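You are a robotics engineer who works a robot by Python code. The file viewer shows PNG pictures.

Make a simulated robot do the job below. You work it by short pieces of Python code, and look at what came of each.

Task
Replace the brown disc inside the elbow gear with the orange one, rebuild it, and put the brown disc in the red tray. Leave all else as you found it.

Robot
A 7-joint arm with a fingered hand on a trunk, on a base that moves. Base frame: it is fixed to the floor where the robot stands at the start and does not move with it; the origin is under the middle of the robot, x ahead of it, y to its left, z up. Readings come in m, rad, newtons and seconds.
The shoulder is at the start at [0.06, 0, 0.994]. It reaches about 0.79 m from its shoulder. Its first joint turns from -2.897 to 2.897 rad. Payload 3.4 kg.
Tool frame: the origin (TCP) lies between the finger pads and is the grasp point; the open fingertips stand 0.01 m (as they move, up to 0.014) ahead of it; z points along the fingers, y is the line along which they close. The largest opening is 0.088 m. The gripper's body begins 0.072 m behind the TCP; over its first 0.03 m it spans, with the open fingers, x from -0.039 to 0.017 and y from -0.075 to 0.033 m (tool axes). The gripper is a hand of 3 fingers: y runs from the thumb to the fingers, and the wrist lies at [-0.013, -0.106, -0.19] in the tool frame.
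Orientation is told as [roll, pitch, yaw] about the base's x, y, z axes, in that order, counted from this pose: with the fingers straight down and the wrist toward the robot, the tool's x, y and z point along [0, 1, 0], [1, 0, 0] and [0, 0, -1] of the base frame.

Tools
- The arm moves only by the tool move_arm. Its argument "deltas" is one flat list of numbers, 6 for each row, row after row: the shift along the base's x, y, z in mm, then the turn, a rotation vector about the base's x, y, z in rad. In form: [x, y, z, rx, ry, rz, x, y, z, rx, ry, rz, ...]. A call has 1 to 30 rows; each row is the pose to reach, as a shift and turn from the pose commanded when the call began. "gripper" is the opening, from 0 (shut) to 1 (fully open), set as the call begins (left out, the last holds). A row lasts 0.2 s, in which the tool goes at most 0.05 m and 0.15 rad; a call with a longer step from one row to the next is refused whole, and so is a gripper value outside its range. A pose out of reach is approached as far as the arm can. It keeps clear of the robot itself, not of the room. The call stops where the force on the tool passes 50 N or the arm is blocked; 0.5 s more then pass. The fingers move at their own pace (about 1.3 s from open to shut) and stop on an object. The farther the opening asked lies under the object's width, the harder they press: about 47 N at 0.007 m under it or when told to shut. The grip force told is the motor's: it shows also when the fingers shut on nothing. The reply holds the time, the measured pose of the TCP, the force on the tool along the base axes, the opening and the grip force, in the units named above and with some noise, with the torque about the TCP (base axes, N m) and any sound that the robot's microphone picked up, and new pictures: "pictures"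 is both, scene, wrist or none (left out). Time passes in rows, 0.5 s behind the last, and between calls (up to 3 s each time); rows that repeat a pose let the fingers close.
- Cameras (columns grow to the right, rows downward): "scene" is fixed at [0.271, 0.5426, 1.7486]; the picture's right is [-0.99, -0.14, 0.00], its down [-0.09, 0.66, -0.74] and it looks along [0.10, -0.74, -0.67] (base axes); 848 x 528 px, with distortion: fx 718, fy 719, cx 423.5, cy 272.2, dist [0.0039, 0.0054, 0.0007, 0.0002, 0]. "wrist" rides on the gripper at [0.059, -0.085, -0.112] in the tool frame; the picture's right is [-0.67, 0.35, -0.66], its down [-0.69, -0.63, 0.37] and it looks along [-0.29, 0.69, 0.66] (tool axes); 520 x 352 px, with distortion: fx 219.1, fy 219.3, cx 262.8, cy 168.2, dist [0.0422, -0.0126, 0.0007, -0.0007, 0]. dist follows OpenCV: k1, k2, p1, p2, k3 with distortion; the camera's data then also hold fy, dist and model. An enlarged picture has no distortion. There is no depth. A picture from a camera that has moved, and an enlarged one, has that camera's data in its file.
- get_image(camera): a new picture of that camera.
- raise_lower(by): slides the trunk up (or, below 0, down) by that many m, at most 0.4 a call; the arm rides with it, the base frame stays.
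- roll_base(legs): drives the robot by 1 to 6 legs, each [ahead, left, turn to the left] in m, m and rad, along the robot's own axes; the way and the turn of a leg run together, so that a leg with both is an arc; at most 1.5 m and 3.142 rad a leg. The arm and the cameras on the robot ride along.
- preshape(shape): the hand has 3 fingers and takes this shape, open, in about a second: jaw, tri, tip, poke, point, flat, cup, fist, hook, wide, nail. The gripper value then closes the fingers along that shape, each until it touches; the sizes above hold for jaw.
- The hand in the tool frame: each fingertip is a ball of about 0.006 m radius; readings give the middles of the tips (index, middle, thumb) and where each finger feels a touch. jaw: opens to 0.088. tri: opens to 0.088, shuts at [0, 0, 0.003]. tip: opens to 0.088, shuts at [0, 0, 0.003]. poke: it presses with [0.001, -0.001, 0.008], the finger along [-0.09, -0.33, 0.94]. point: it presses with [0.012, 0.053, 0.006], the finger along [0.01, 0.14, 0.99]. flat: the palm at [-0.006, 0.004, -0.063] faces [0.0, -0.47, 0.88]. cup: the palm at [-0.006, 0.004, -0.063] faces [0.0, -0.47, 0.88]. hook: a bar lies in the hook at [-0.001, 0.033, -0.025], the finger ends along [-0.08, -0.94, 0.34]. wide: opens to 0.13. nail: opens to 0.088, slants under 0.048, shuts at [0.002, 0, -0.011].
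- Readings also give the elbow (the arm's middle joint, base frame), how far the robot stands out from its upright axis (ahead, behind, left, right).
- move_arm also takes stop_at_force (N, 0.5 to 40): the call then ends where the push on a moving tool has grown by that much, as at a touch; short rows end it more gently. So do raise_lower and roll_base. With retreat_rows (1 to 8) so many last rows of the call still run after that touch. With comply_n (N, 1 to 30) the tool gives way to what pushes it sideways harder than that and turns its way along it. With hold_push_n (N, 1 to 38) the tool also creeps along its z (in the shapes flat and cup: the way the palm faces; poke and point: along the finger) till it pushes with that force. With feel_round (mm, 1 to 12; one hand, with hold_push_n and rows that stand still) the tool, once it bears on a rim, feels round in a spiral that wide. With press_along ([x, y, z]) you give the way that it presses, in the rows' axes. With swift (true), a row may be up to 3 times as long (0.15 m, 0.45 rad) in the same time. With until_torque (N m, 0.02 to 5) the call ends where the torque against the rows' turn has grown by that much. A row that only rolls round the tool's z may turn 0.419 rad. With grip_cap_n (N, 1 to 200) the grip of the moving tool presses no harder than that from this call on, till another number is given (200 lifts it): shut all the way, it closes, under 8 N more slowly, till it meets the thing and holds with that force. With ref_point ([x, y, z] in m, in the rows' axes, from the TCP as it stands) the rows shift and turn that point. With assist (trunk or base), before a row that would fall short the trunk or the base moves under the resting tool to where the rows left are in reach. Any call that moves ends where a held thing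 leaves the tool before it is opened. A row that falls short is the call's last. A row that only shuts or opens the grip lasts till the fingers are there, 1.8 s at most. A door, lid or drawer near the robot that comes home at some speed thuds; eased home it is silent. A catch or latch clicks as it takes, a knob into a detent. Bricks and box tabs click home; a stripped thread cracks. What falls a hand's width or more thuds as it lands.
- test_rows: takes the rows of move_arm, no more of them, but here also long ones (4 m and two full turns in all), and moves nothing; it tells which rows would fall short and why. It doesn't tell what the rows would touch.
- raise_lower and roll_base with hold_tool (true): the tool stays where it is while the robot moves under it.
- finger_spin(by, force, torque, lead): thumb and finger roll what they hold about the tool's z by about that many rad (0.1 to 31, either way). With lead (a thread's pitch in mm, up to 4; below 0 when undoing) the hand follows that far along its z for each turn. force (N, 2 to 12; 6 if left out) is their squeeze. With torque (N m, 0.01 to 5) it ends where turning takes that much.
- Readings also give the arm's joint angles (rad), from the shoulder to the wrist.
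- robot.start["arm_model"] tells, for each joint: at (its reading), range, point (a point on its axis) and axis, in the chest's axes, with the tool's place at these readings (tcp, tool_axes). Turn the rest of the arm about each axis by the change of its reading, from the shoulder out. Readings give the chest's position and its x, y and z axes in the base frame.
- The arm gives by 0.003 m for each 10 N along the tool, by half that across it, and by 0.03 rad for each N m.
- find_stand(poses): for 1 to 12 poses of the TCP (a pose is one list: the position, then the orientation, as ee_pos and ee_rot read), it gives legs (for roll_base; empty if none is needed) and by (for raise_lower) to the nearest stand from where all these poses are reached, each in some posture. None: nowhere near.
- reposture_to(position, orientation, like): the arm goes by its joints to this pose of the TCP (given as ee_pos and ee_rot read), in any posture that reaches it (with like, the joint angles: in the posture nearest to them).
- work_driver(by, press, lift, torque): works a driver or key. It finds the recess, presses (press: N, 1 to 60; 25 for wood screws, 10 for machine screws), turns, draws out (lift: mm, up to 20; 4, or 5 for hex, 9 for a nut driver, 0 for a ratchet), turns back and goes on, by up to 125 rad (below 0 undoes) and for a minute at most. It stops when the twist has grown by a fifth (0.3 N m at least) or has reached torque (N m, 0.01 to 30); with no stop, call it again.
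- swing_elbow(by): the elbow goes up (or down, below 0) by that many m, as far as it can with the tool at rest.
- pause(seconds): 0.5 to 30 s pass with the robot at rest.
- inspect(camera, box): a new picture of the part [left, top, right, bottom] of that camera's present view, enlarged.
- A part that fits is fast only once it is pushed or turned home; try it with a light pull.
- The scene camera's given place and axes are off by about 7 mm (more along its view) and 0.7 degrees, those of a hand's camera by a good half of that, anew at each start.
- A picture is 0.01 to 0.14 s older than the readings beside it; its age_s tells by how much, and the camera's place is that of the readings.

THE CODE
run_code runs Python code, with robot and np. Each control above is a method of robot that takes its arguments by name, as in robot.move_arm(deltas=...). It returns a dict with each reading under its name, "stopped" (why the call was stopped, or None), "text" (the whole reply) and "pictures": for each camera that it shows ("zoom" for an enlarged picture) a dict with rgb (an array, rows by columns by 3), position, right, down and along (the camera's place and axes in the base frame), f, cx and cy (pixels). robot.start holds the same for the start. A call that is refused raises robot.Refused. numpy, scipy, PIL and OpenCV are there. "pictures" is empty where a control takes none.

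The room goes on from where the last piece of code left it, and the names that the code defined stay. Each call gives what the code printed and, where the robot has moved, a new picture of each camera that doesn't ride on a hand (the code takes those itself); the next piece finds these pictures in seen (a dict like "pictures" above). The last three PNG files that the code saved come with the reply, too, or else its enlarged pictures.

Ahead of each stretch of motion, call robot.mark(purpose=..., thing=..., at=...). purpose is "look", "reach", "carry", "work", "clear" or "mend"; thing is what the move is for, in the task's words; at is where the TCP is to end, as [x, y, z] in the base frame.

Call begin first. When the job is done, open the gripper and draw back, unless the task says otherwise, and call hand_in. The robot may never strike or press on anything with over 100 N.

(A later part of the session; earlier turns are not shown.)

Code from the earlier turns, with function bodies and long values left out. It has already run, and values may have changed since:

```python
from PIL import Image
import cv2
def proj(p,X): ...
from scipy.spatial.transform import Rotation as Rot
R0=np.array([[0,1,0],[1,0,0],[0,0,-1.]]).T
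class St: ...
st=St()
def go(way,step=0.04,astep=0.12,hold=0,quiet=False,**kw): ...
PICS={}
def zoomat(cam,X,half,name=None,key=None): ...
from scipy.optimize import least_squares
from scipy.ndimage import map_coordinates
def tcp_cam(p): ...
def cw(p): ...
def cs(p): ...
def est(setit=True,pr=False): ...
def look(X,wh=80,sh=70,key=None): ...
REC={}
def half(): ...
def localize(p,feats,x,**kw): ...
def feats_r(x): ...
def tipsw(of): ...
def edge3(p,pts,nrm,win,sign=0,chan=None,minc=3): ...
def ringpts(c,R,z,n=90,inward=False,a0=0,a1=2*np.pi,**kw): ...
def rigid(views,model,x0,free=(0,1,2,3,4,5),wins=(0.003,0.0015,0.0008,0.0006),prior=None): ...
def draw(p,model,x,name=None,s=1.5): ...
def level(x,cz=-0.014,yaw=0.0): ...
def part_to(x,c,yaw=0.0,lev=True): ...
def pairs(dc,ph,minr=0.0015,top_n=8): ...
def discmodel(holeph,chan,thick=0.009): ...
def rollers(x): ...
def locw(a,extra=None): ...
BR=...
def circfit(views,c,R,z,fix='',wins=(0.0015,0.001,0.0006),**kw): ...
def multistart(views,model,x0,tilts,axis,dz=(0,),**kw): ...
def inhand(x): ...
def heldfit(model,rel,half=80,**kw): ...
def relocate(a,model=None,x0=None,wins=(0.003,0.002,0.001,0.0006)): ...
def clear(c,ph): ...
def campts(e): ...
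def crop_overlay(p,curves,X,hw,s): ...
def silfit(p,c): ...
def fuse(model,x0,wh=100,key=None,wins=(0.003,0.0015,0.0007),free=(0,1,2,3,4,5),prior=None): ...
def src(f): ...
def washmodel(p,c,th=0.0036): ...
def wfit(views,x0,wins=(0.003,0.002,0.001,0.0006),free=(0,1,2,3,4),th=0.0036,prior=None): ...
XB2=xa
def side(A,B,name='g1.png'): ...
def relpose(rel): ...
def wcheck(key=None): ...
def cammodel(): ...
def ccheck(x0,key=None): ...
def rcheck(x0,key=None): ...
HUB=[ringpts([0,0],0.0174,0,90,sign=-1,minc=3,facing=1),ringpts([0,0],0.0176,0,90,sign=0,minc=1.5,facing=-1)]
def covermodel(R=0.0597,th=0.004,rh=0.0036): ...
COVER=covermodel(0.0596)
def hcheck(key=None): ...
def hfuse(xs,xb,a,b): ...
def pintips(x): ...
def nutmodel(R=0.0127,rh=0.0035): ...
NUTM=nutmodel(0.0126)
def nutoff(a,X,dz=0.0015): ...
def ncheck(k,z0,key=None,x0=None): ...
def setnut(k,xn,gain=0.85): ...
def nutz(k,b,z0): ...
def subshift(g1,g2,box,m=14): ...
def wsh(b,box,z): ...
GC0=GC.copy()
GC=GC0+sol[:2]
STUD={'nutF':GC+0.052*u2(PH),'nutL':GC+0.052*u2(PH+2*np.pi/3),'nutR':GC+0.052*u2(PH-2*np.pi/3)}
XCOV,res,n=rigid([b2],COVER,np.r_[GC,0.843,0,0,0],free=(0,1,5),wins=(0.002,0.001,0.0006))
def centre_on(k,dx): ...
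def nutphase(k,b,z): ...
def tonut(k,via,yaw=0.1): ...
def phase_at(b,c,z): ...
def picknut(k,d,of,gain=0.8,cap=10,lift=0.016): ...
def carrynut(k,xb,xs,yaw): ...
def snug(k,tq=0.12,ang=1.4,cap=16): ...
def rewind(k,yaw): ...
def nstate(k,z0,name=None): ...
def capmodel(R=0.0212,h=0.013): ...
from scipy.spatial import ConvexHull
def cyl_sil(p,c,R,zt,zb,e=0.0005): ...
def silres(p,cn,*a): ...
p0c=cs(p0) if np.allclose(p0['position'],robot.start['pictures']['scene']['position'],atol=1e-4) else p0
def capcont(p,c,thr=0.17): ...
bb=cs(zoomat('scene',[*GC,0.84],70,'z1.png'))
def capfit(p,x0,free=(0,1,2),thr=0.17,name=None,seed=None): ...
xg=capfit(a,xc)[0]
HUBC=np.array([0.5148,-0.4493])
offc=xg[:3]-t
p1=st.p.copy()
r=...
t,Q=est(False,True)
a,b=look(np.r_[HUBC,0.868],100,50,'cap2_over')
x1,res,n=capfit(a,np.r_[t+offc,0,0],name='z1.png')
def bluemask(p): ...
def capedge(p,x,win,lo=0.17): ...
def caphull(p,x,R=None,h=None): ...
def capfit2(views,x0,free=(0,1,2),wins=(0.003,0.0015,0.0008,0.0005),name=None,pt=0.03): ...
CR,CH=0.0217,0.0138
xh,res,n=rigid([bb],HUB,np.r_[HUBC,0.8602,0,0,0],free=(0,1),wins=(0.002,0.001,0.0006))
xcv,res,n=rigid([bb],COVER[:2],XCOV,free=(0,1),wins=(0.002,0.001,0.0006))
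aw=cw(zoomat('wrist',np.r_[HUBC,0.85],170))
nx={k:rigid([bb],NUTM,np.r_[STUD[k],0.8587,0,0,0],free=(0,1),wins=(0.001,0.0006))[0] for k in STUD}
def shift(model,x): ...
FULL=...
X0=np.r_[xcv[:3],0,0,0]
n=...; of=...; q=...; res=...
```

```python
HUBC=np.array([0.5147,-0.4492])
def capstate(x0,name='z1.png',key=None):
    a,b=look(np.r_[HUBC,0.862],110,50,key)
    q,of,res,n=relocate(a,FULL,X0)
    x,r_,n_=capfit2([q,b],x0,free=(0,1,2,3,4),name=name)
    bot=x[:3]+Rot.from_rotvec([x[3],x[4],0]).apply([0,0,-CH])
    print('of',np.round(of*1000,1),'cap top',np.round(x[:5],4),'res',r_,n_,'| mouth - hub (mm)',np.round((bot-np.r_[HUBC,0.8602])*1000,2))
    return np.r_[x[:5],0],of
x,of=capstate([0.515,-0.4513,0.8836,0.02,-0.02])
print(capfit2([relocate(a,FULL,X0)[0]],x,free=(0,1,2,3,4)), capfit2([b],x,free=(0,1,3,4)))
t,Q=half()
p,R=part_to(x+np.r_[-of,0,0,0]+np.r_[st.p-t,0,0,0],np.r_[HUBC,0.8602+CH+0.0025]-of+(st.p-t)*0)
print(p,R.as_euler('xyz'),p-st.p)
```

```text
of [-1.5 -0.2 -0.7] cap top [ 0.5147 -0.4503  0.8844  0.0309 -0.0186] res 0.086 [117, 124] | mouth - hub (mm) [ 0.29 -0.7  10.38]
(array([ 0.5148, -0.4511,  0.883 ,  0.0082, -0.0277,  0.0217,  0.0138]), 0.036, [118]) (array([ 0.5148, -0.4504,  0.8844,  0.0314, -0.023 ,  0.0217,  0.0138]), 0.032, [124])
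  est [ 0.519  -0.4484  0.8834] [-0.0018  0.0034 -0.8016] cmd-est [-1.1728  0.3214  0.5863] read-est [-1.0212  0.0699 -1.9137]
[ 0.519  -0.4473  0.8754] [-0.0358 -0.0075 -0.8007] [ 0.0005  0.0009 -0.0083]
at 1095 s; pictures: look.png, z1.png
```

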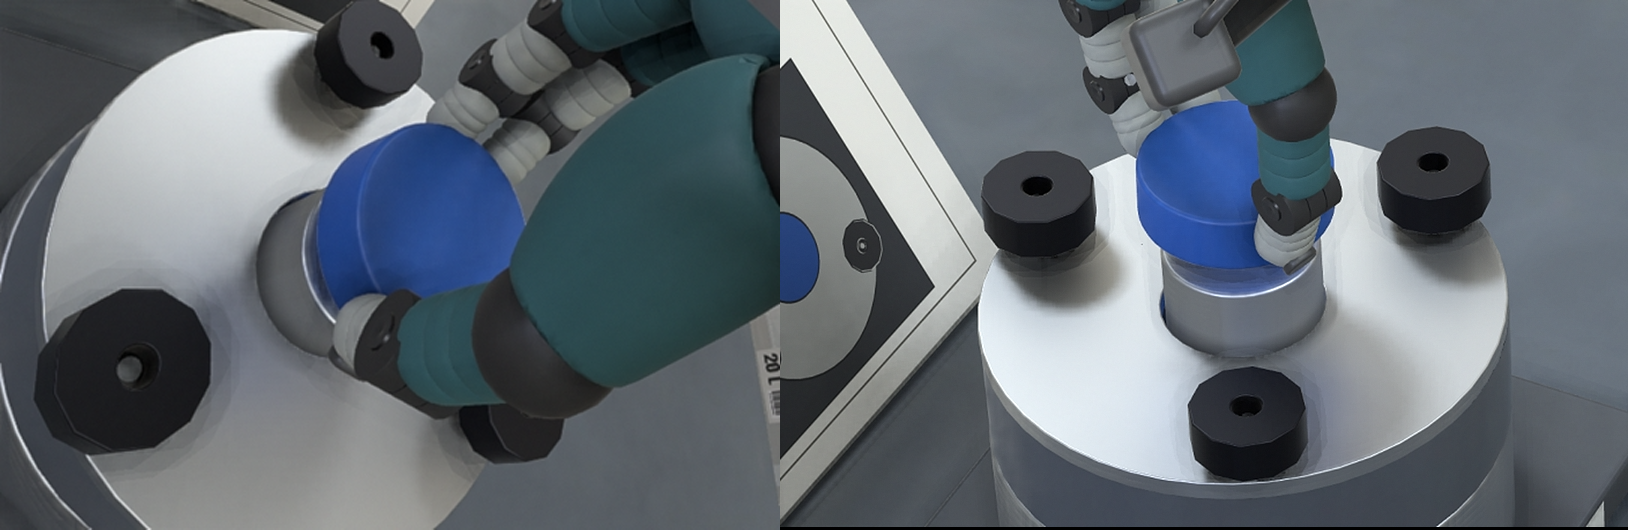

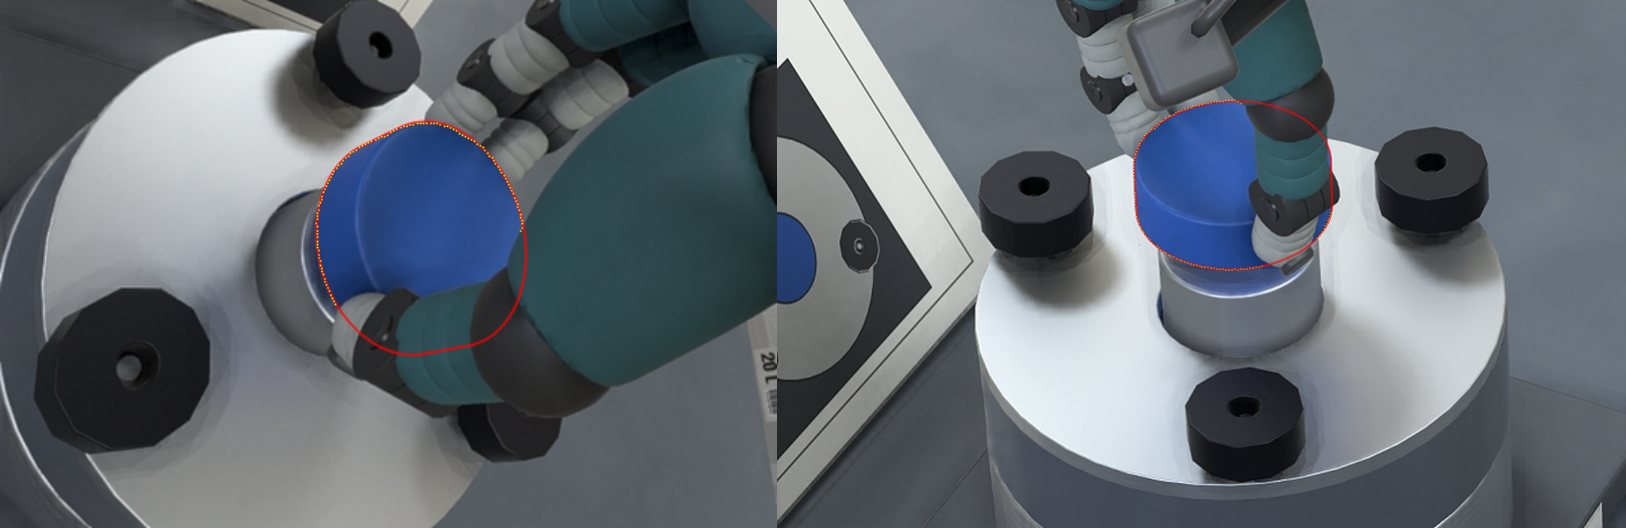

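```python
xm=np.array([0.5148,-0.4506,0.8840,0.026,-0.019,0])
Rc=Rot.from_rotvec([-xm[3],-xm[4],0]); arm=(t+of)-xm[:3]
d=np.r_[HUBC,0.8602+CH+0.0025]+Rc.apply(arm)-(t+of); print(d)
r=go([(st.p+d,Rc*st.R,0.004)],stop_at_force=4); print(r['fingertips'])
x,of=capstate(np.r_[HUBC,0.8765,0,0],key='cap2_over2'); est(False,True);
```

```text
[-0.0001  0.0014 -0.0076]
t 1095.9 pos [0.5177, -0.4491, 0.8762] rot [-0.038, -0.006, -0.803] F [0.2, -0.6, -1.6] T [0.02, 0.03, 0.01] w 0.0358 ff 11.3 stop None
   > touch: [[0.004, 0.0203, 0.0026], [-0.009, 0.0212, 0.0036], [-0.0002, -0.0218, 0.0021]]
   > joints allow a turn about the tool's z of: [1.571, -2.094]
[[0.0049, 0.0226, 0.0022], [-0.0092, 0.0251, 0.0027], [0.0002, -0.0259, 0.0012]]
of [-0.7  0.9 -1.2] cap top [ 0.515  -0.4475  0.8793  0.0142 -0.0042] res 0.05 [116, 96] | mouth - hub (mm) [0.36 1.87 5.31]
  est [ 0.5191 -0.4475  0.8778] [-0.0393 -0.0046 -0.8018] cmd-est [-0.8202  0.6606 -1.6974] read-est [-1.4294 -1.5951 -1.5997]
at 1096 s; pictures: scene, look.png, z1.png
```

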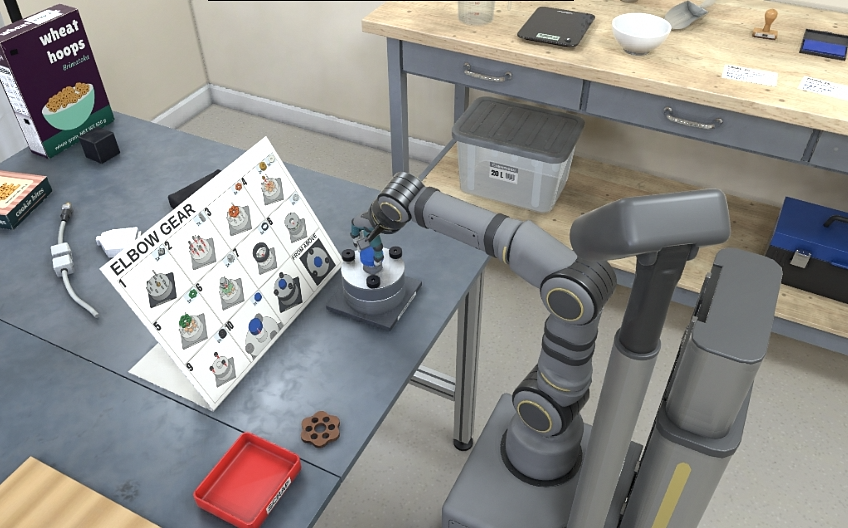

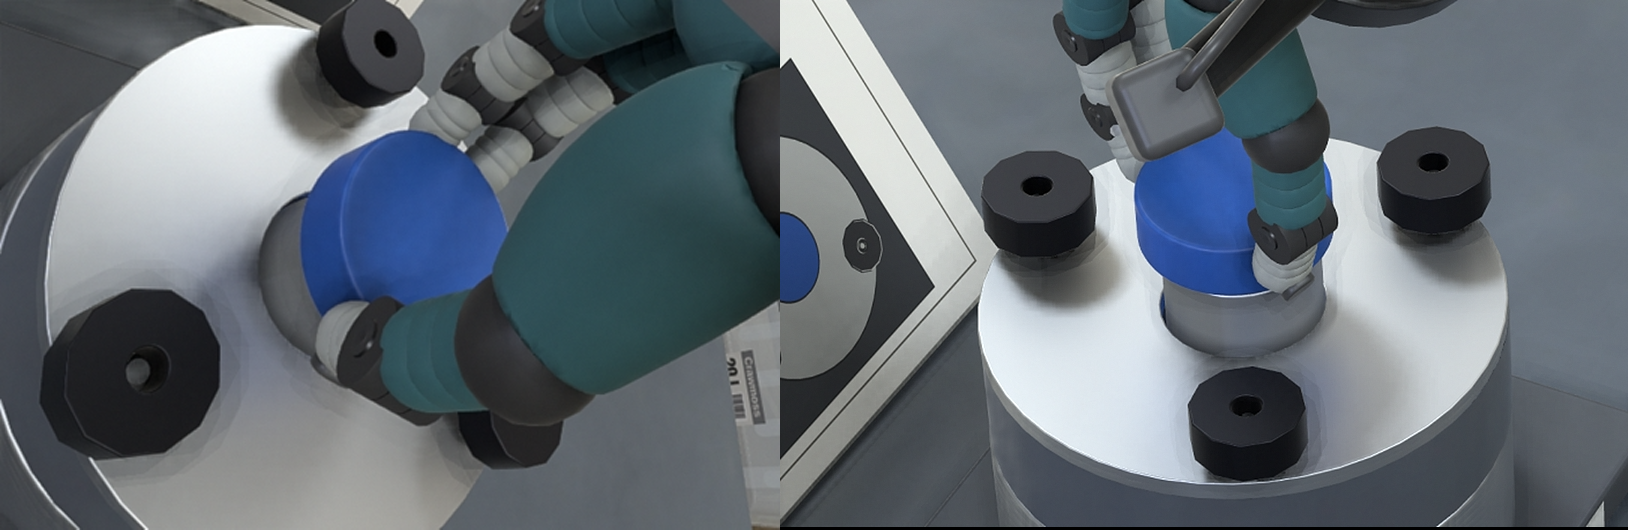

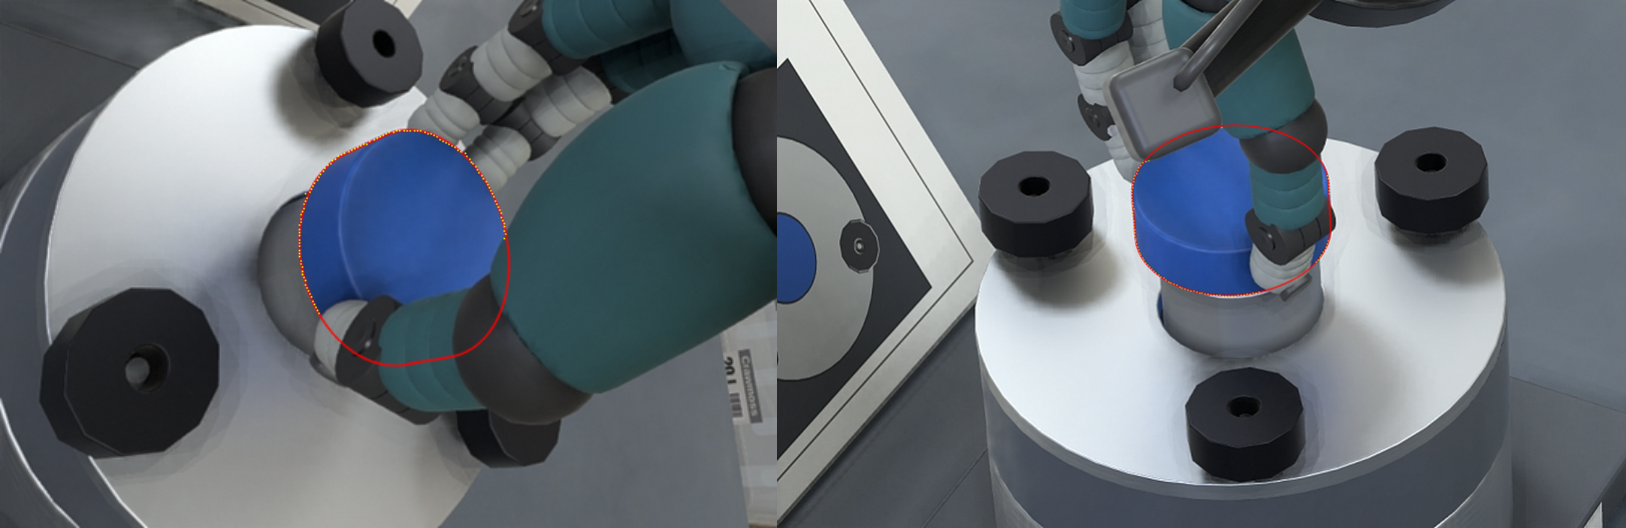

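```python
aw=cw(zoomat('wrist',np.r_[HUBC,0.85],170)); a,b,_=PICS['cap2_over2']
for p in (a,aw):
    q,of,res,n=relocate(p,FULL,X0); print(of,res,n)
    print('  cap',capfit2([q,b],x,free=(0,1,2,3,4)))
    print('  wrist only',capfit2([q],x,free=(0,1,2,3,4)))
draw(q,FULL,X0,'z1.png',2.2);
print('hub now',rigid([b],COVER[:2],xcv,free=(0,1),wins=(0.001,0.0006)))
for k in ('cap2_over','cap2_over2'):
    aa=PICS[k][0]; t_,R_=tcp_cam(aa) if False else (None,None)
    xx=capfit2([aa],(np.r_[0.516,-0.450,0.8845,0.02,-0.02] if k=='cap2_over' else np.r_[x[:3]-of,0,0]),free=(0,1,2,3,4))[0]
    M=np.stack([aa['right'],aa['down'],aa['along']]); print(k,xx[:5],M@(xx[:3]-aa['position'])*1000)
```

```text
[-0.0007  0.0009 -0.0012] 0.08630332767138246 208
  cap (array([ 0.515 , -0.4475,  0.8793,  0.0141, -0.0038,  0.0217,  0.0138]), 0.049, [116, 96])
  wrist only (array([ 0.5155, -0.4486,  0.8777, -0.0118, -0.0035,  0.0217,  0.0138]), 0.035, [117])
[-0.0007  0.0009 -0.0011] 0.09443661309238571 233
  cap (array([ 0.5151, -0.4477,  0.8791,  0.012 , -0.0005,  0.0217,  0.0138]), 0.053, [115, 96])
  wrist only (array([ 0.5157, -0.4493,  0.8769, -0.0256, -0.0033,  0.0217,  0.0138]), 0.043, [117])
hub now (array([ 0.5149, -0.4492,  0.843 ,  0.    ,  0.    , -0.0016]), 0.08606302099978258, 63)
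cap2_over [ 0.5163 -0.4509  0.8838  0.0093 -0.0275] [ -3.5427  29.4219 152.1631]
cap2_over2 [ 0.5162 -0.4495  0.8791 -0.0102 -0.0029] [ -3.3774  29.3453 151.2298]
at 1096 s; pictures: z1.png
```

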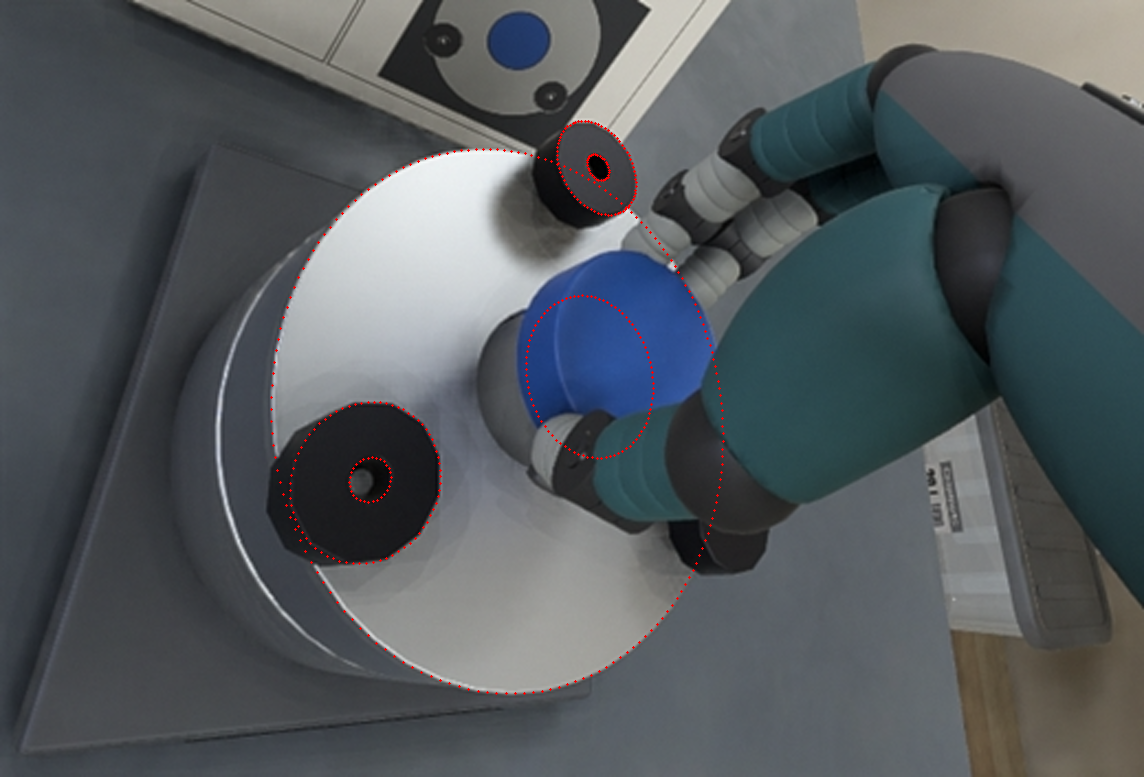

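```python
a0,b0,_=PICS['cap_grip']; print(a0['f'],b0['position'])
xcv0=rigid([p0c],COVER[:2],np.r_[GC0,0.843,0,0,0],free=(0,1),wins=(0.002,0.001,0.0006))[0]; print(xcv0)
nx0={k:rigid([p0c],NUTM,np.r_[np.array(STUD[k])+GC0-GC,0.8587,0,0,0],free=(0,1),wins=(0.002,0.001,0.0006))[0] for k in STUD}; print(nx0)
FULL0=FULL[:2]+sum([[(m[0]+nx0[k][:3]-xcv0[:3],m[1],m[2]) for m in NUTM] for k in ('nutF','nutL')],[])
for key in ('cap_grip',):
    a0,b0,_=PICS[key]
    if np.allclose(b0['position'],robot.start['pictures']['scene']['position'],atol=1e-4): b0=cs(b0); a0=cw(a0); print('corrected')
    q0,of0,res,n=relocate(a0,FULL0,np.r_[xcv0[:3],0,0,0]); print(of0,res,n)
    xs=[0.5143,-0.4475,0.865,0,0]
    print('joint',capfit2([q0,b0],xs,free=(0,1,2,3,4),name='z1.png'))
    print('wrist',capfit2([q0],xs,free=(0,1,2,3,4)))
    print('wrist level',capfit2([q0],xs,free=(0,1,2)))
    print('scene level',capfit2([b0],xs,free=(0,1,2)))
q,of,res,n=relocate(a,FULL,X0)
print('now wrist level',capfit2([q],np.r_[x[:3],0,0],free=(0,1,2)))
print('now scene level',capfit2([b],np.r_[x[:3],0,0],free=(0,1,2)))
print('now joint level',capfit2([q,b],np.r_[x[:3],0,0],free=(0,1,2)))
draw(q0,FULL0,np.r_[xcv0[:3],0,0,0],'z2.png',2);
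```

```text
716.0 [0.2728 0.5385 1.7454]
[ 0.5142 -0.4475  0.843   0.      0.      0.    ]
{'nutF': array([ 0.564 , -0.463 ,  0.8587,  0.    ,  0.    ,  0.    ]), 'nutL': array([ 0.5026, -0.3973,  0.8587,  0.    ,  0.    ,  0.    ]), 'nutR': array([ 0.4763, -0.4832,  0.8587,  0.    ,  0.    ,  0.    ])}
[ 0.0006 -0.0002 -0.    ] 0.11443568819615585 72
joint (array([ 0.5138, -0.4483,  0.864 , -0.0071, -0.0084,  0.0217,  0.0138]), 0.053, [117, 83])
wrist (array([ 0.5137, -0.4483,  0.8639, -0.0107, -0.0143,  0.0217,  0.0138]), 0.028, [116])
wrist level (array([ 0.5135, -0.4478,  0.8647,  0.    ,  0.    ,  0.0217,  0.0138]), 0.031, [114])
scene level (array([ 0.5124, -0.4423,  0.8695,  0.    ,  0.    ,  0.0217,  0.0138]), 0.04, [83])
now wrist level (array([ 0.5153, -0.4481,  0.8784,  0.    ,  0.    ,  0.0217,  0.0138]), 0.034, [116])
now scene level (array([ 0.515 , -0.4474,  0.8795,  0.    ,  0.    ,  0.0217,  0.0138]), 0.044, [94])
now joint level (array([ 0.515 , -0.4475,  0.8794,  0.    ,  0.    ,  0.0217,  0.0138]), 0.07, [115, 95])
at 1096 s; pictures: z1.png, z2.png
```

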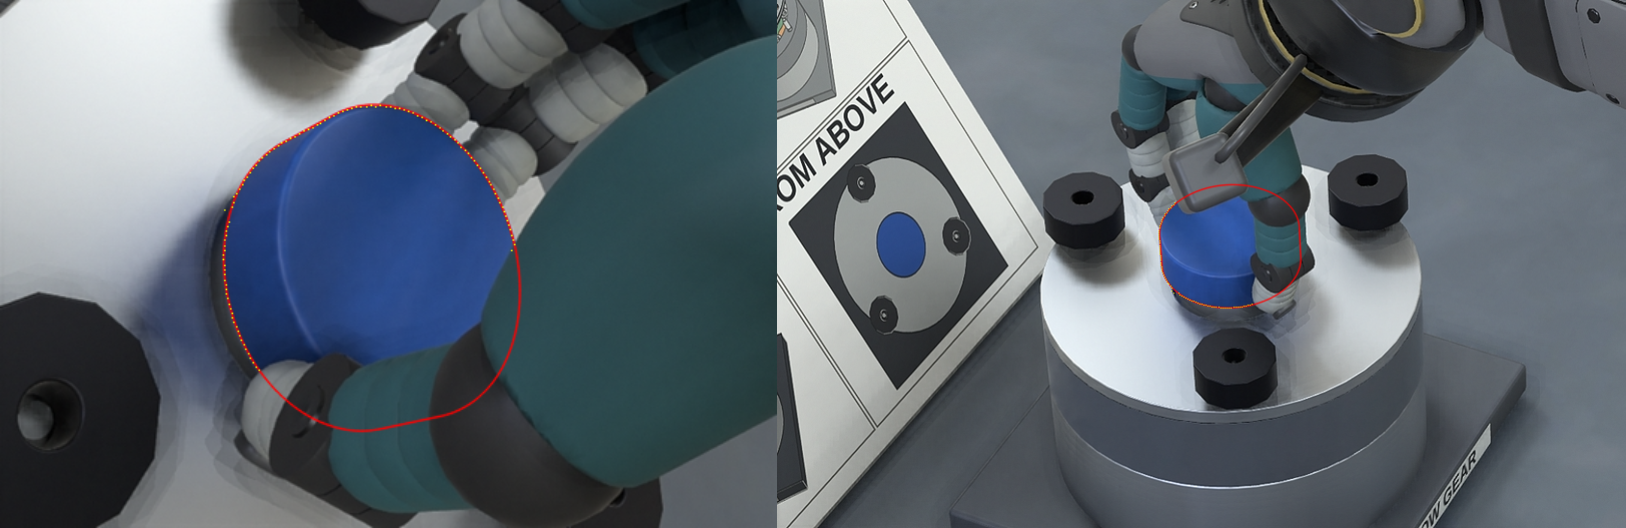

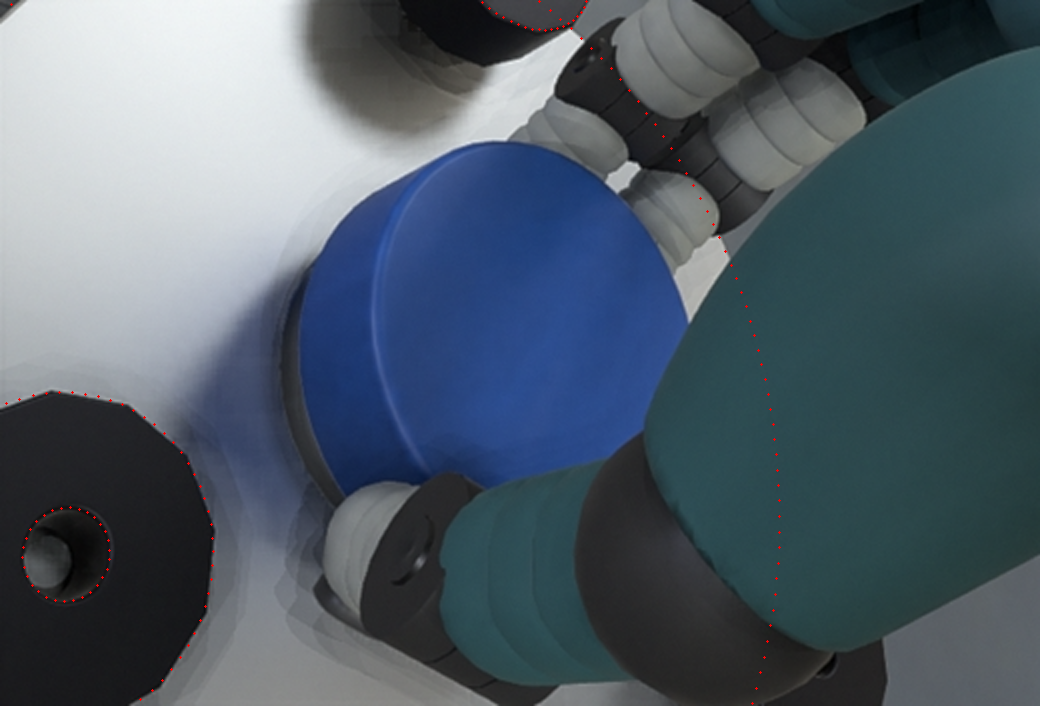

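```python
p1=st.p+[-0.0004,-0.0012,-0.003]
r=go([(p1,None,0.003),(p1+[0,0,-0.008],None,0.002)],stop_at_force=3); print(r['fingertips'], r['text'])
x,of=capstate(np.r_[HUBC,np.array(r['ee_pos'])[2]+0.0025,0,0],key='cap2_in1'); est(False,True);
```

```text
t 1097.6 pos [0.5181, -0.4483, 0.866] rot [-0.039, -0.006, -0.803] F [0.5, 0.5, 0.5] T [-0.01, -0.01, -0.01] w 0.0364 ff 11.2 stop None
   > touch: [[0.0042, 0.0209, 0.0031], [-0.0091, 0.0208, 0.003], [0.0005, -0.0216, 0.0016]]
   > joints allow a turn about the tool's z of: [1.745, -2.094]
[[0.0046, 0.0237, 0.0028], [-0.01, 0.0245, 0.0035], [0.0009, -0.0251, 0.0022]] time: 1097.6
ee_pos: [0.5181, -0.4483, 0.866]
ee_rot: [-0.039, -0.006, -0.803]
force: [0.5, 0.5, 0.5]
torque: [-0.01, -0.01, -0.01]
grip_width: 0.0364
finger_force: 11.2
shape: jaw
fingertips: [[0.0046, 0.0237, 0.0028], [-0.01, 0.0245, 0.0035], [0.0009, -0.0251, 0.0022]]
touch: [[0.0042, 0.0209, 0.0031], [-0.0091, 0.0208, 0.003], [0.0005, -0.0216, 0.0016]]
joint angles: [0.194, -0.185, 0.054, 1.806, -0.276, 0.923, 0.419]
elbow: [0.164, -0.2307, 1.0361]
joints allow a turn about the tool's z of: [1.745, -2.094]
trunk travel left (down, up): [-0.248, 0.342]
robot x, y, heading: [0.1184, -0.2228, -0.335]
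stands out: [0.5, 0.27, 0.28, 0.263]
chest position: [0.116, -0.2207, 0.7752]
chest axes: [[0.945, -0.327, 0.0005], [0.327, 0.945, -0.0004], [-0.0003, 0.0006, 1.0]]
of [ 0.8  0.8 -0.3] cap top [ 0.5146 -0.4485  0.8674 -0.0225  0.021 ] res 0.037 [113, 91] | mouth - hub (mm) [-0.4   0.42 -6.63]
  est [ 0.5163 -0.4478  0.8659] [-0.0394 -0.0053 -0.8018] cmd-est [ 1.63   -0.2766 -0.7645] read-est [ 1.8209 -0.5323  0.1332]
at 1098 s; pictures: scene, look.png, z1.png
```

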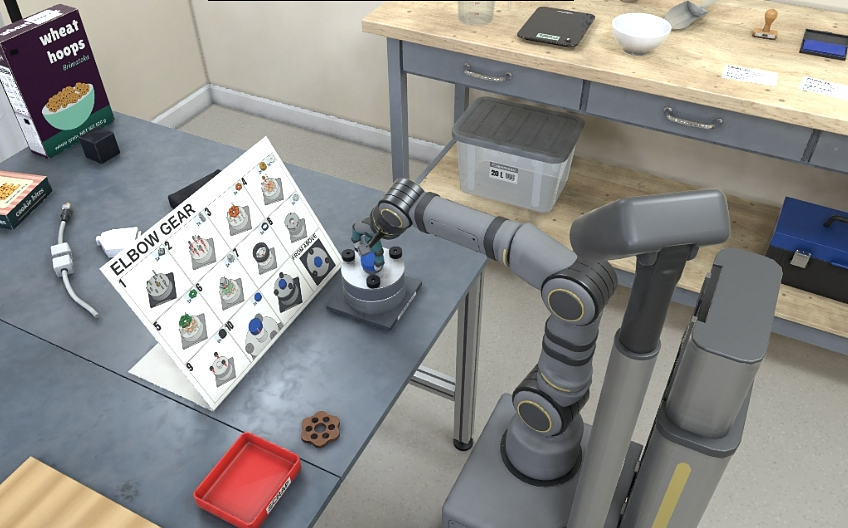

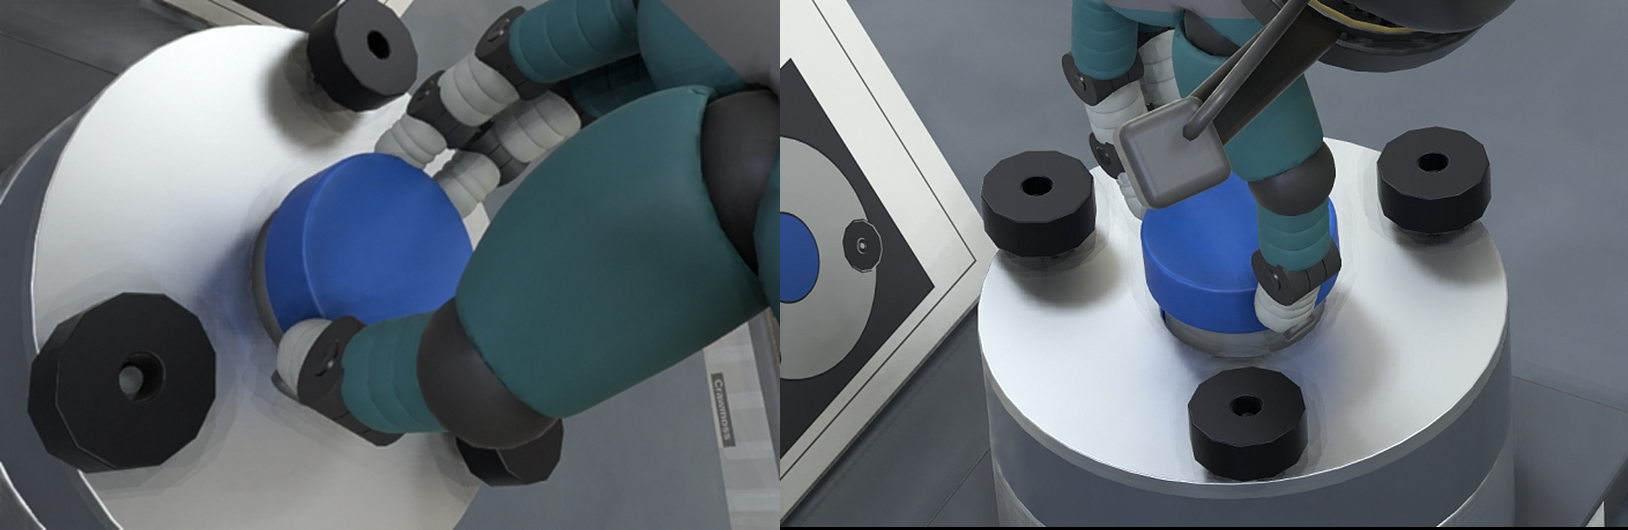

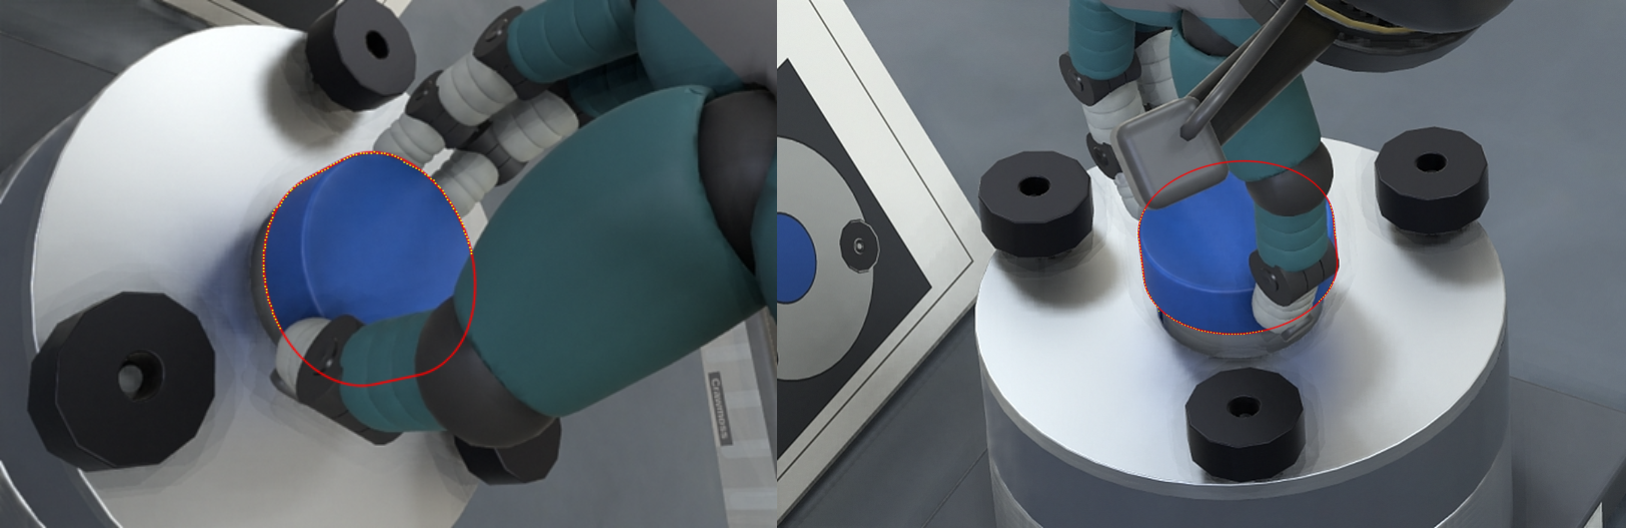

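```python
robot.mark(purpose='work',thing='blue cap',at=[*HUBC,0.861])
Rc=Rot.from_rotvec([0.018,-0.015,0])
r=go([(st.p+[0,0,-0.002],Rc*st.R,0.001),(st.p+[0,0,-0.009],Rc*st.R,0.001)],stop_at_force=16,grip_cap_n=24); print(r['fingertips'], r['text'])
x,of=capstate(np.r_[HUBC,0.865,0,0],key='cap2_in2'); est(False,True);
```

```text
!! off [0.0001 0.     0.0051]
t 1099.8 pos [0.518, -0.448, 0.8612] rot [-0.01, -0.009, -0.801] F [2.5, 0.3, 10.2] T [-0.02, 0.01, -0.02] w 0.0318 ff 23.8 stop None
   > touch: [[0.0041, 0.0205, 0.0031], [-0.0094, 0.021, 0.0032], [0.0003, -0.0209, 0.0031]]
   > joints allow a turn about the tool's z of: [1.745, -2.094]
   > heard: snap
[[0.005, 0.0229, 0.0029], [-0.0103, 0.0243, 0.0027], [0.0008, -0.025, 0.0021]] time: 1099.8
ee_pos: [0.518, -0.448, 0.8612]
ee_rot: [-0.01, -0.009, -0.801]
force: [2.5, 0.3, 10.2]
torque: [-0.02, 0.01, -0.02]
grip_width: 0.0318
finger_force: 23.8
shape: jaw
fingertips: [[0.005, 0.0229, 0.0029], [-0.0103, 0.0243, 0.0027], [0.0008, -0.025, 0.0021]]
touch: [[0.0041, 0.0205, 0.0031], [-0.0094, 0.021, 0.0032], [0.0003, -0.0209, 0.0031]]
joint angles: [0.195, -0.19, 0.038, 1.827, -0.244, 0.894, 0.405]
elbow: [0.1623, -0.2313, 1.0362]
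joints allow a turn about the tool's z of: [1.745, -2.094]
trunk travel left (down, up): [-0.248, 0.342]
robot x, y, heading: [0.1184, -0.2228, -0.335]
stands out: [0.5, 0.27, 0.28, 0.263]
chest position: [0.1157, -0.2204, 0.7753]
chest axes: [[0.945, -0.327, 0.001], [0.327, 0.945, -0.0007], [-0.0007, 0.001, 1.0]]
heard: snap
of [ 0.  -0.3 -0.2] cap top [ 0.5146 -0.4496  0.8647 -0.0023 -0.0026] res 0.035 [110, 97] | mouth - hub (mm) [-0.04 -0.43 -9.32]
  est [ 0.5178 -0.447   0.8619] [-0.0112 -0.0079 -0.8008] cmd-est [ 0.0852 -1.0486 -5.8409] read-est [ 0.176  -1.0044 -0.7433]
at 1100 s; pictures: scene, look.png, z1.png
```

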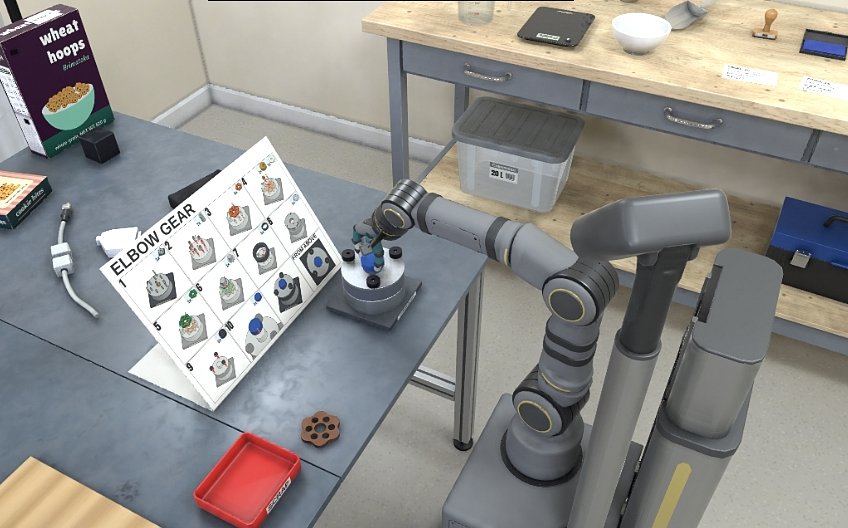

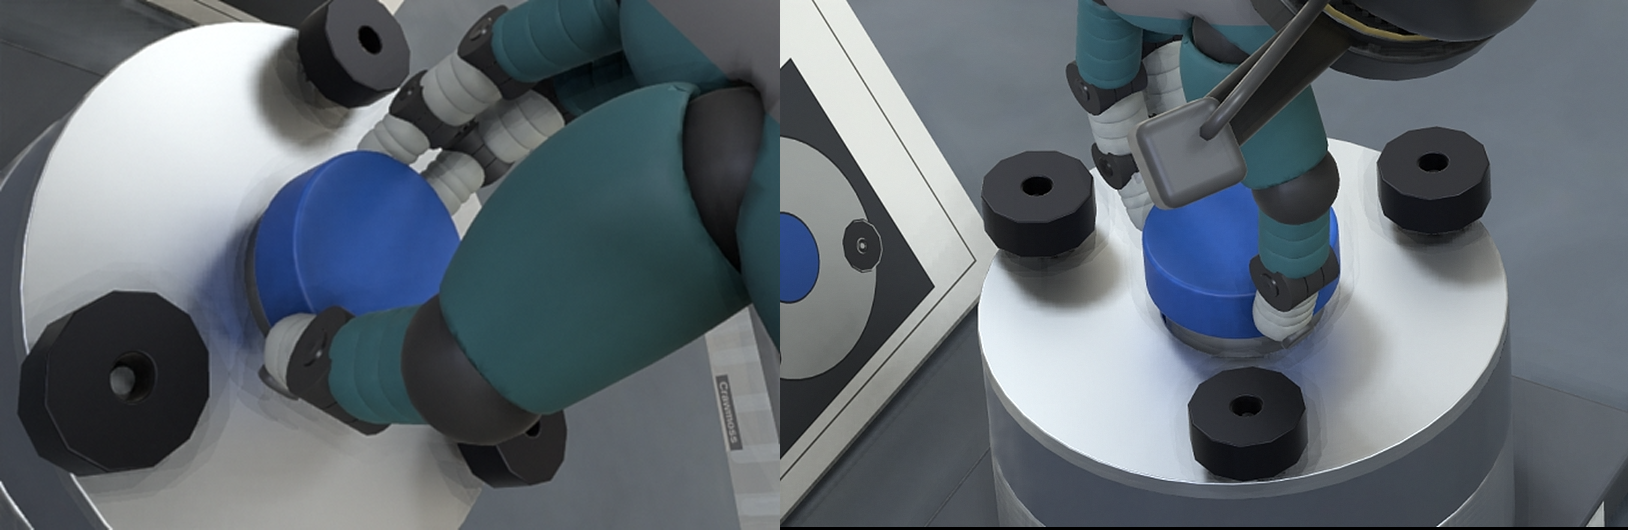

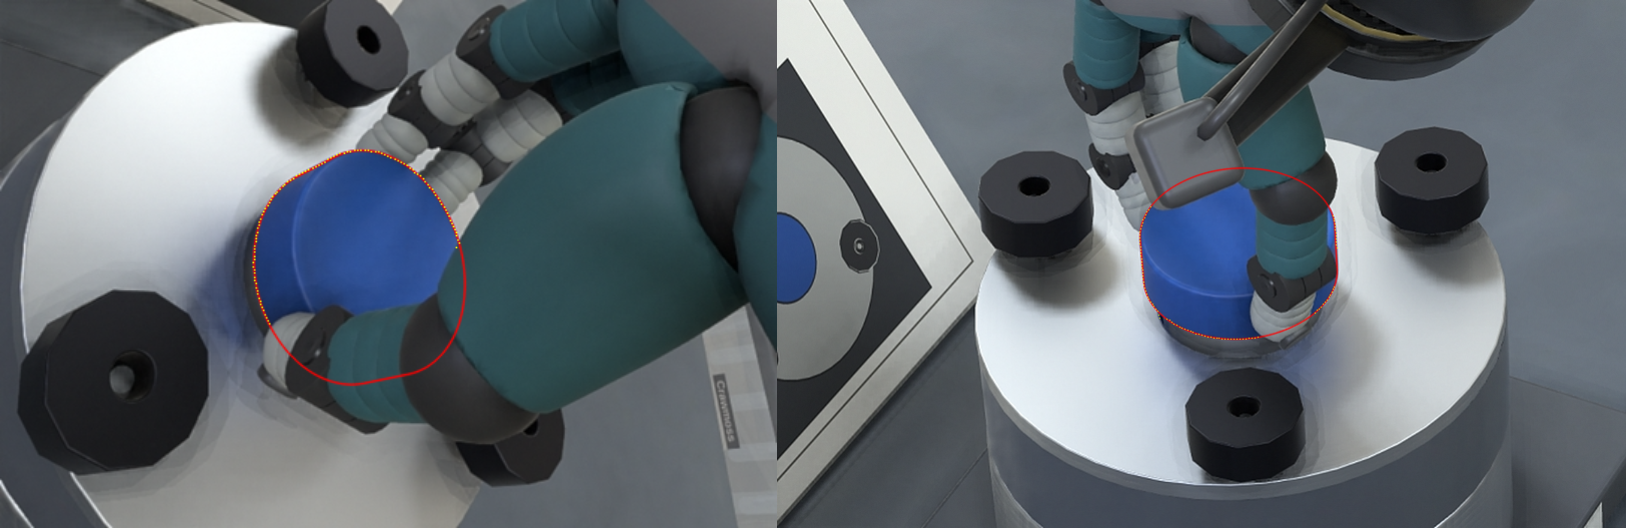

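```python
r=go([(np.r_[st.p[:2],0.8635],None,0.002)],hold=3); print(r['mean force'])
if r['mean force'][2]>-1.3:
    r=go([(st.p+[0,0,0.0012],None,0.0006)],hold=3); print(r['mean force'])
x,of=capstate(np.r_[HUBC,0.865,0,0],key='cap2_pull'); est(False,True);
```

```text
t 1101.4 pos [0.5176, -0.4468, 0.8644] rot [-0.012, -0.004, -0.803] F [0.8, -1.1, -0.8] T [-0.01, 0.02, -0.01] w 0.0327 ff 16.5 stop None
   > mean force: [0.82, 0.39, -1.14]
   > touch: [[0.0053, 0.0199, 0.0031], [-0.0078, 0.0218, 0.0041], [-0.0018, -0.021, 0.0019]]
   > joints allow a turn about the tool's z of: [1.745, -2.094]
[0.82, 0.39, -1.14]
t 1102.5 pos [0.5179, -0.4467, 0.8649] rot [-0.012, -0.006, -0.803] F [1.9, -0.9, -1.9] T [-0.01, -0.04, 0.04] w 0.0318 ff 24.4 stop None
   > mean force: [0.75, -0.27, -2.13]
   > touch: [[0.0037, 0.0196, 0.0025], [-0.0087, 0.021, 0.0042], [0.0003, -0.021, 0.002]]
   > joints allow a turn about the tool's z of: [1.745, -2.094]
[0.75, -0.27, -2.13]
of [-0.3  0.6 -0.7] cap top [ 0.5147 -0.4494  0.8655  0.0055 -0.0031] res 0.037 [110, 107] | mouth - hub (mm) [ 0.01 -0.11 -8.48]
  est [ 0.518  -0.4478  0.8647] [-0.0116 -0.0034 -0.8009] cmd-est [-0.1248 -0.2721  0.016 ] read-est [-0.134   1.0721  0.216 ]
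at 1103 s; pictures: scene, look.png, z1.png
```

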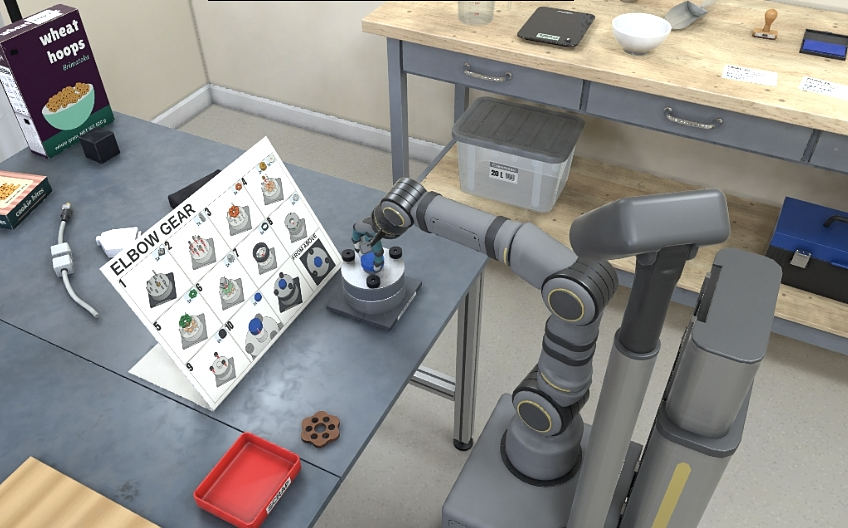

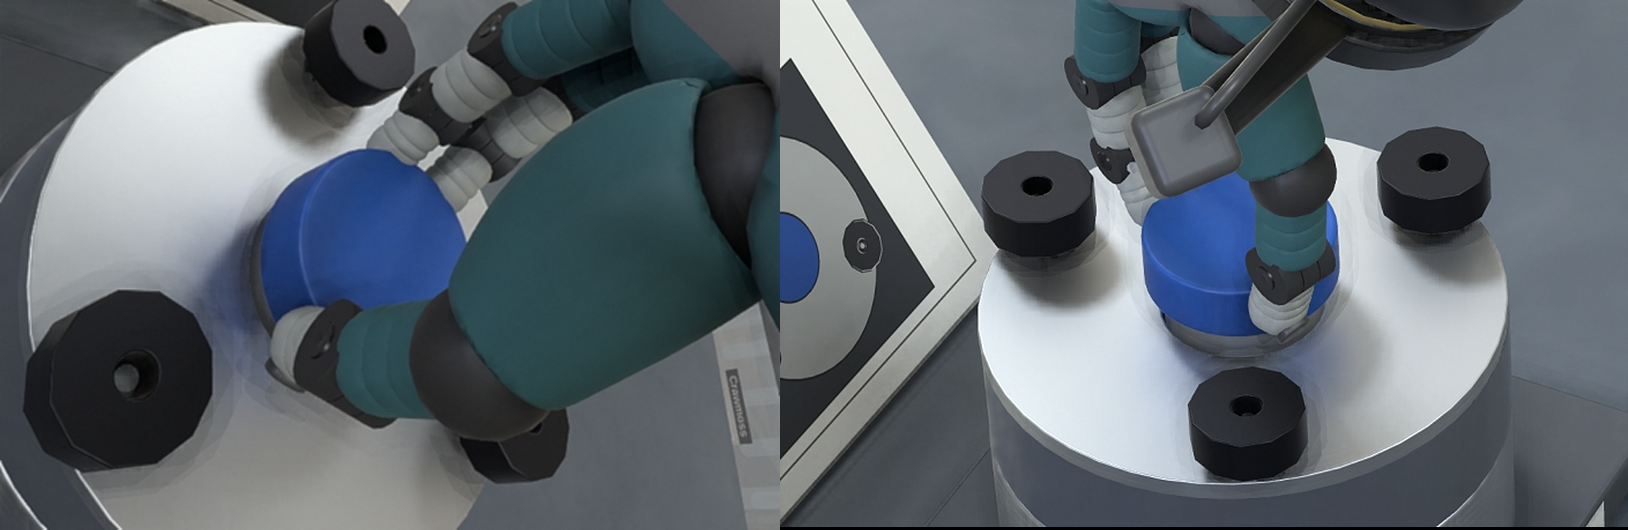

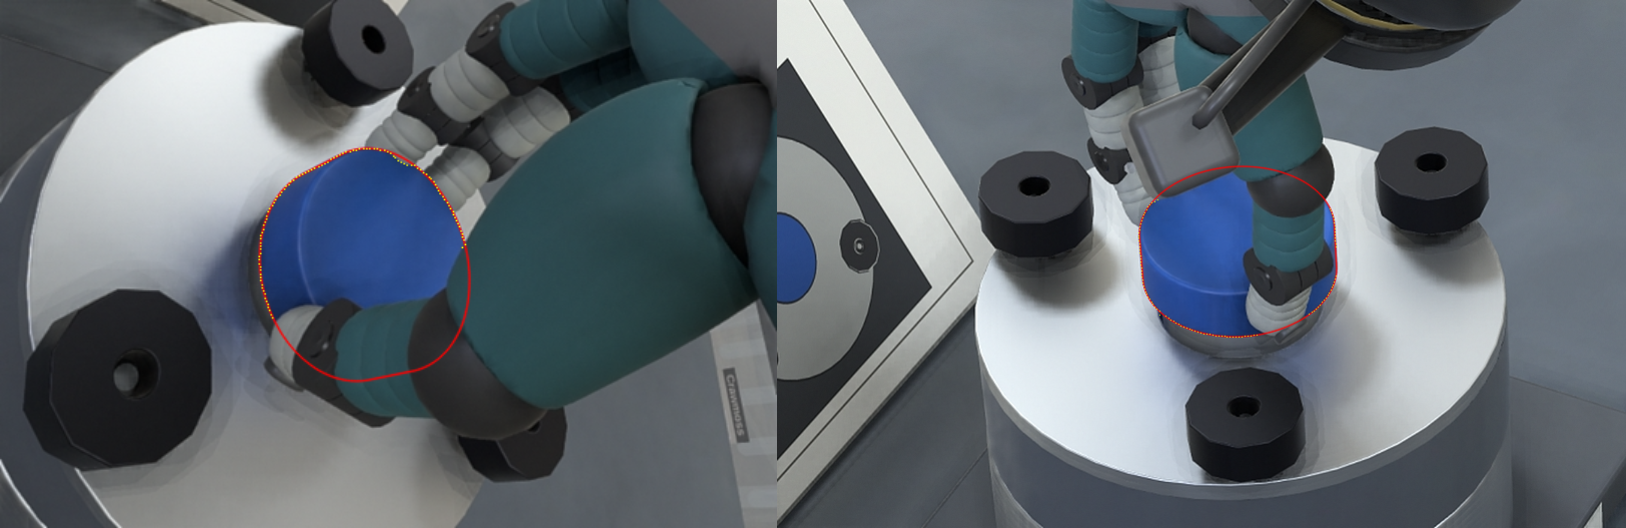

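```python
print(XB2, [(len(m[0]),np.round(np.linalg.norm(m[0][:,:2],axis=1).min(),4),np.round(np.linalg.norm(m[0][:,:2],axis=1).max(),4), m[0][0,2], m[2]) for m in BR])
bz=cs(zoomat('scene',[0.5454,-0.132,0.768],45))
xb,res,n=rigid([bz],BR,XB2,free=(0,1,5),wins=(0.003,0.0015,0.0008)); print(xb,res,n); draw(bz,BR,xb,'z1.png',1)
tz=cs(zoomat('scene',[0.62,-0.016,0.775],90,'z2.png'))
print(REC['brown_put'][0],REC['brown_put'][1].as_euler('xyz'),REC['brown_pick'][0],REC['brown_pick'][1].as_euler('xyz'))
rr=PICS['brown_over'][2]; print(rr['fingertips'],rr.get('touch'),rr['grip_width'],rr['finger_force'])
```

```text
[ 0.5454 -0.132   0.768   0.      0.      0.7386] [(150, np.float64(0.0292), np.float64(0.0341), np.float64(0.0), {'chan': [1, -0.5, -0.5], 'minc': 1.5, 'sign': -1}), (30, np.float64(0.0128), np.float64(0.0242), np.float64(0.0), {'chan': [1, 0, 0], 'sign': 1, 'minc': 2}), (30, np.float64(0.0128), np.float64(0.0242), np.float64(0.0), {'chan': [1, 0, 0], 'sign': 1, 'minc': 2}), (30, np.float64(0.0128), np.float64(0.0242), np.float64(0.0), {'chan': [1, 0, 0], 'sign': 1, 'minc': 2}), (30, np.float64(0.0128), np.float64(0.0242), np.float64(0.0), {'chan': [1, 0, 0], 'sign': 1, 'minc': 2}), (30, np.float64(0.0128), np.float64(0.0242), np.float64(0.0), {'chan': [1, 0, 0], 'sign': 1, 'minc': 2}), (30, np.float64(0.0128), np.float64(0.0242), np.float64(0.0), {'chan': [1, 0, 0], 'sign': 1, 'minc': 2})]
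[ 0.5454 -0.132   0.768   0.      0.      0.7395] 0.13564676074906412 329
[ 0.5471 -0.1177  0.7702] [-0.1092  0.0001  0.1516] [ 0.5114 -0.4403  0.8198] [-0.0025  0.0022  0.1522]
[[0.0, 0.0337, 0.0039], [-0.007, -0.002, -0.0485], [0.0004, -0.0359, 0.0016]] [[-0.0006, 0.03, 0.003], None, [-0.0005, -0.0325, 0.0029]] 0.0563 6.8
at 1103 s; pictures: z1.png, z2.png
```

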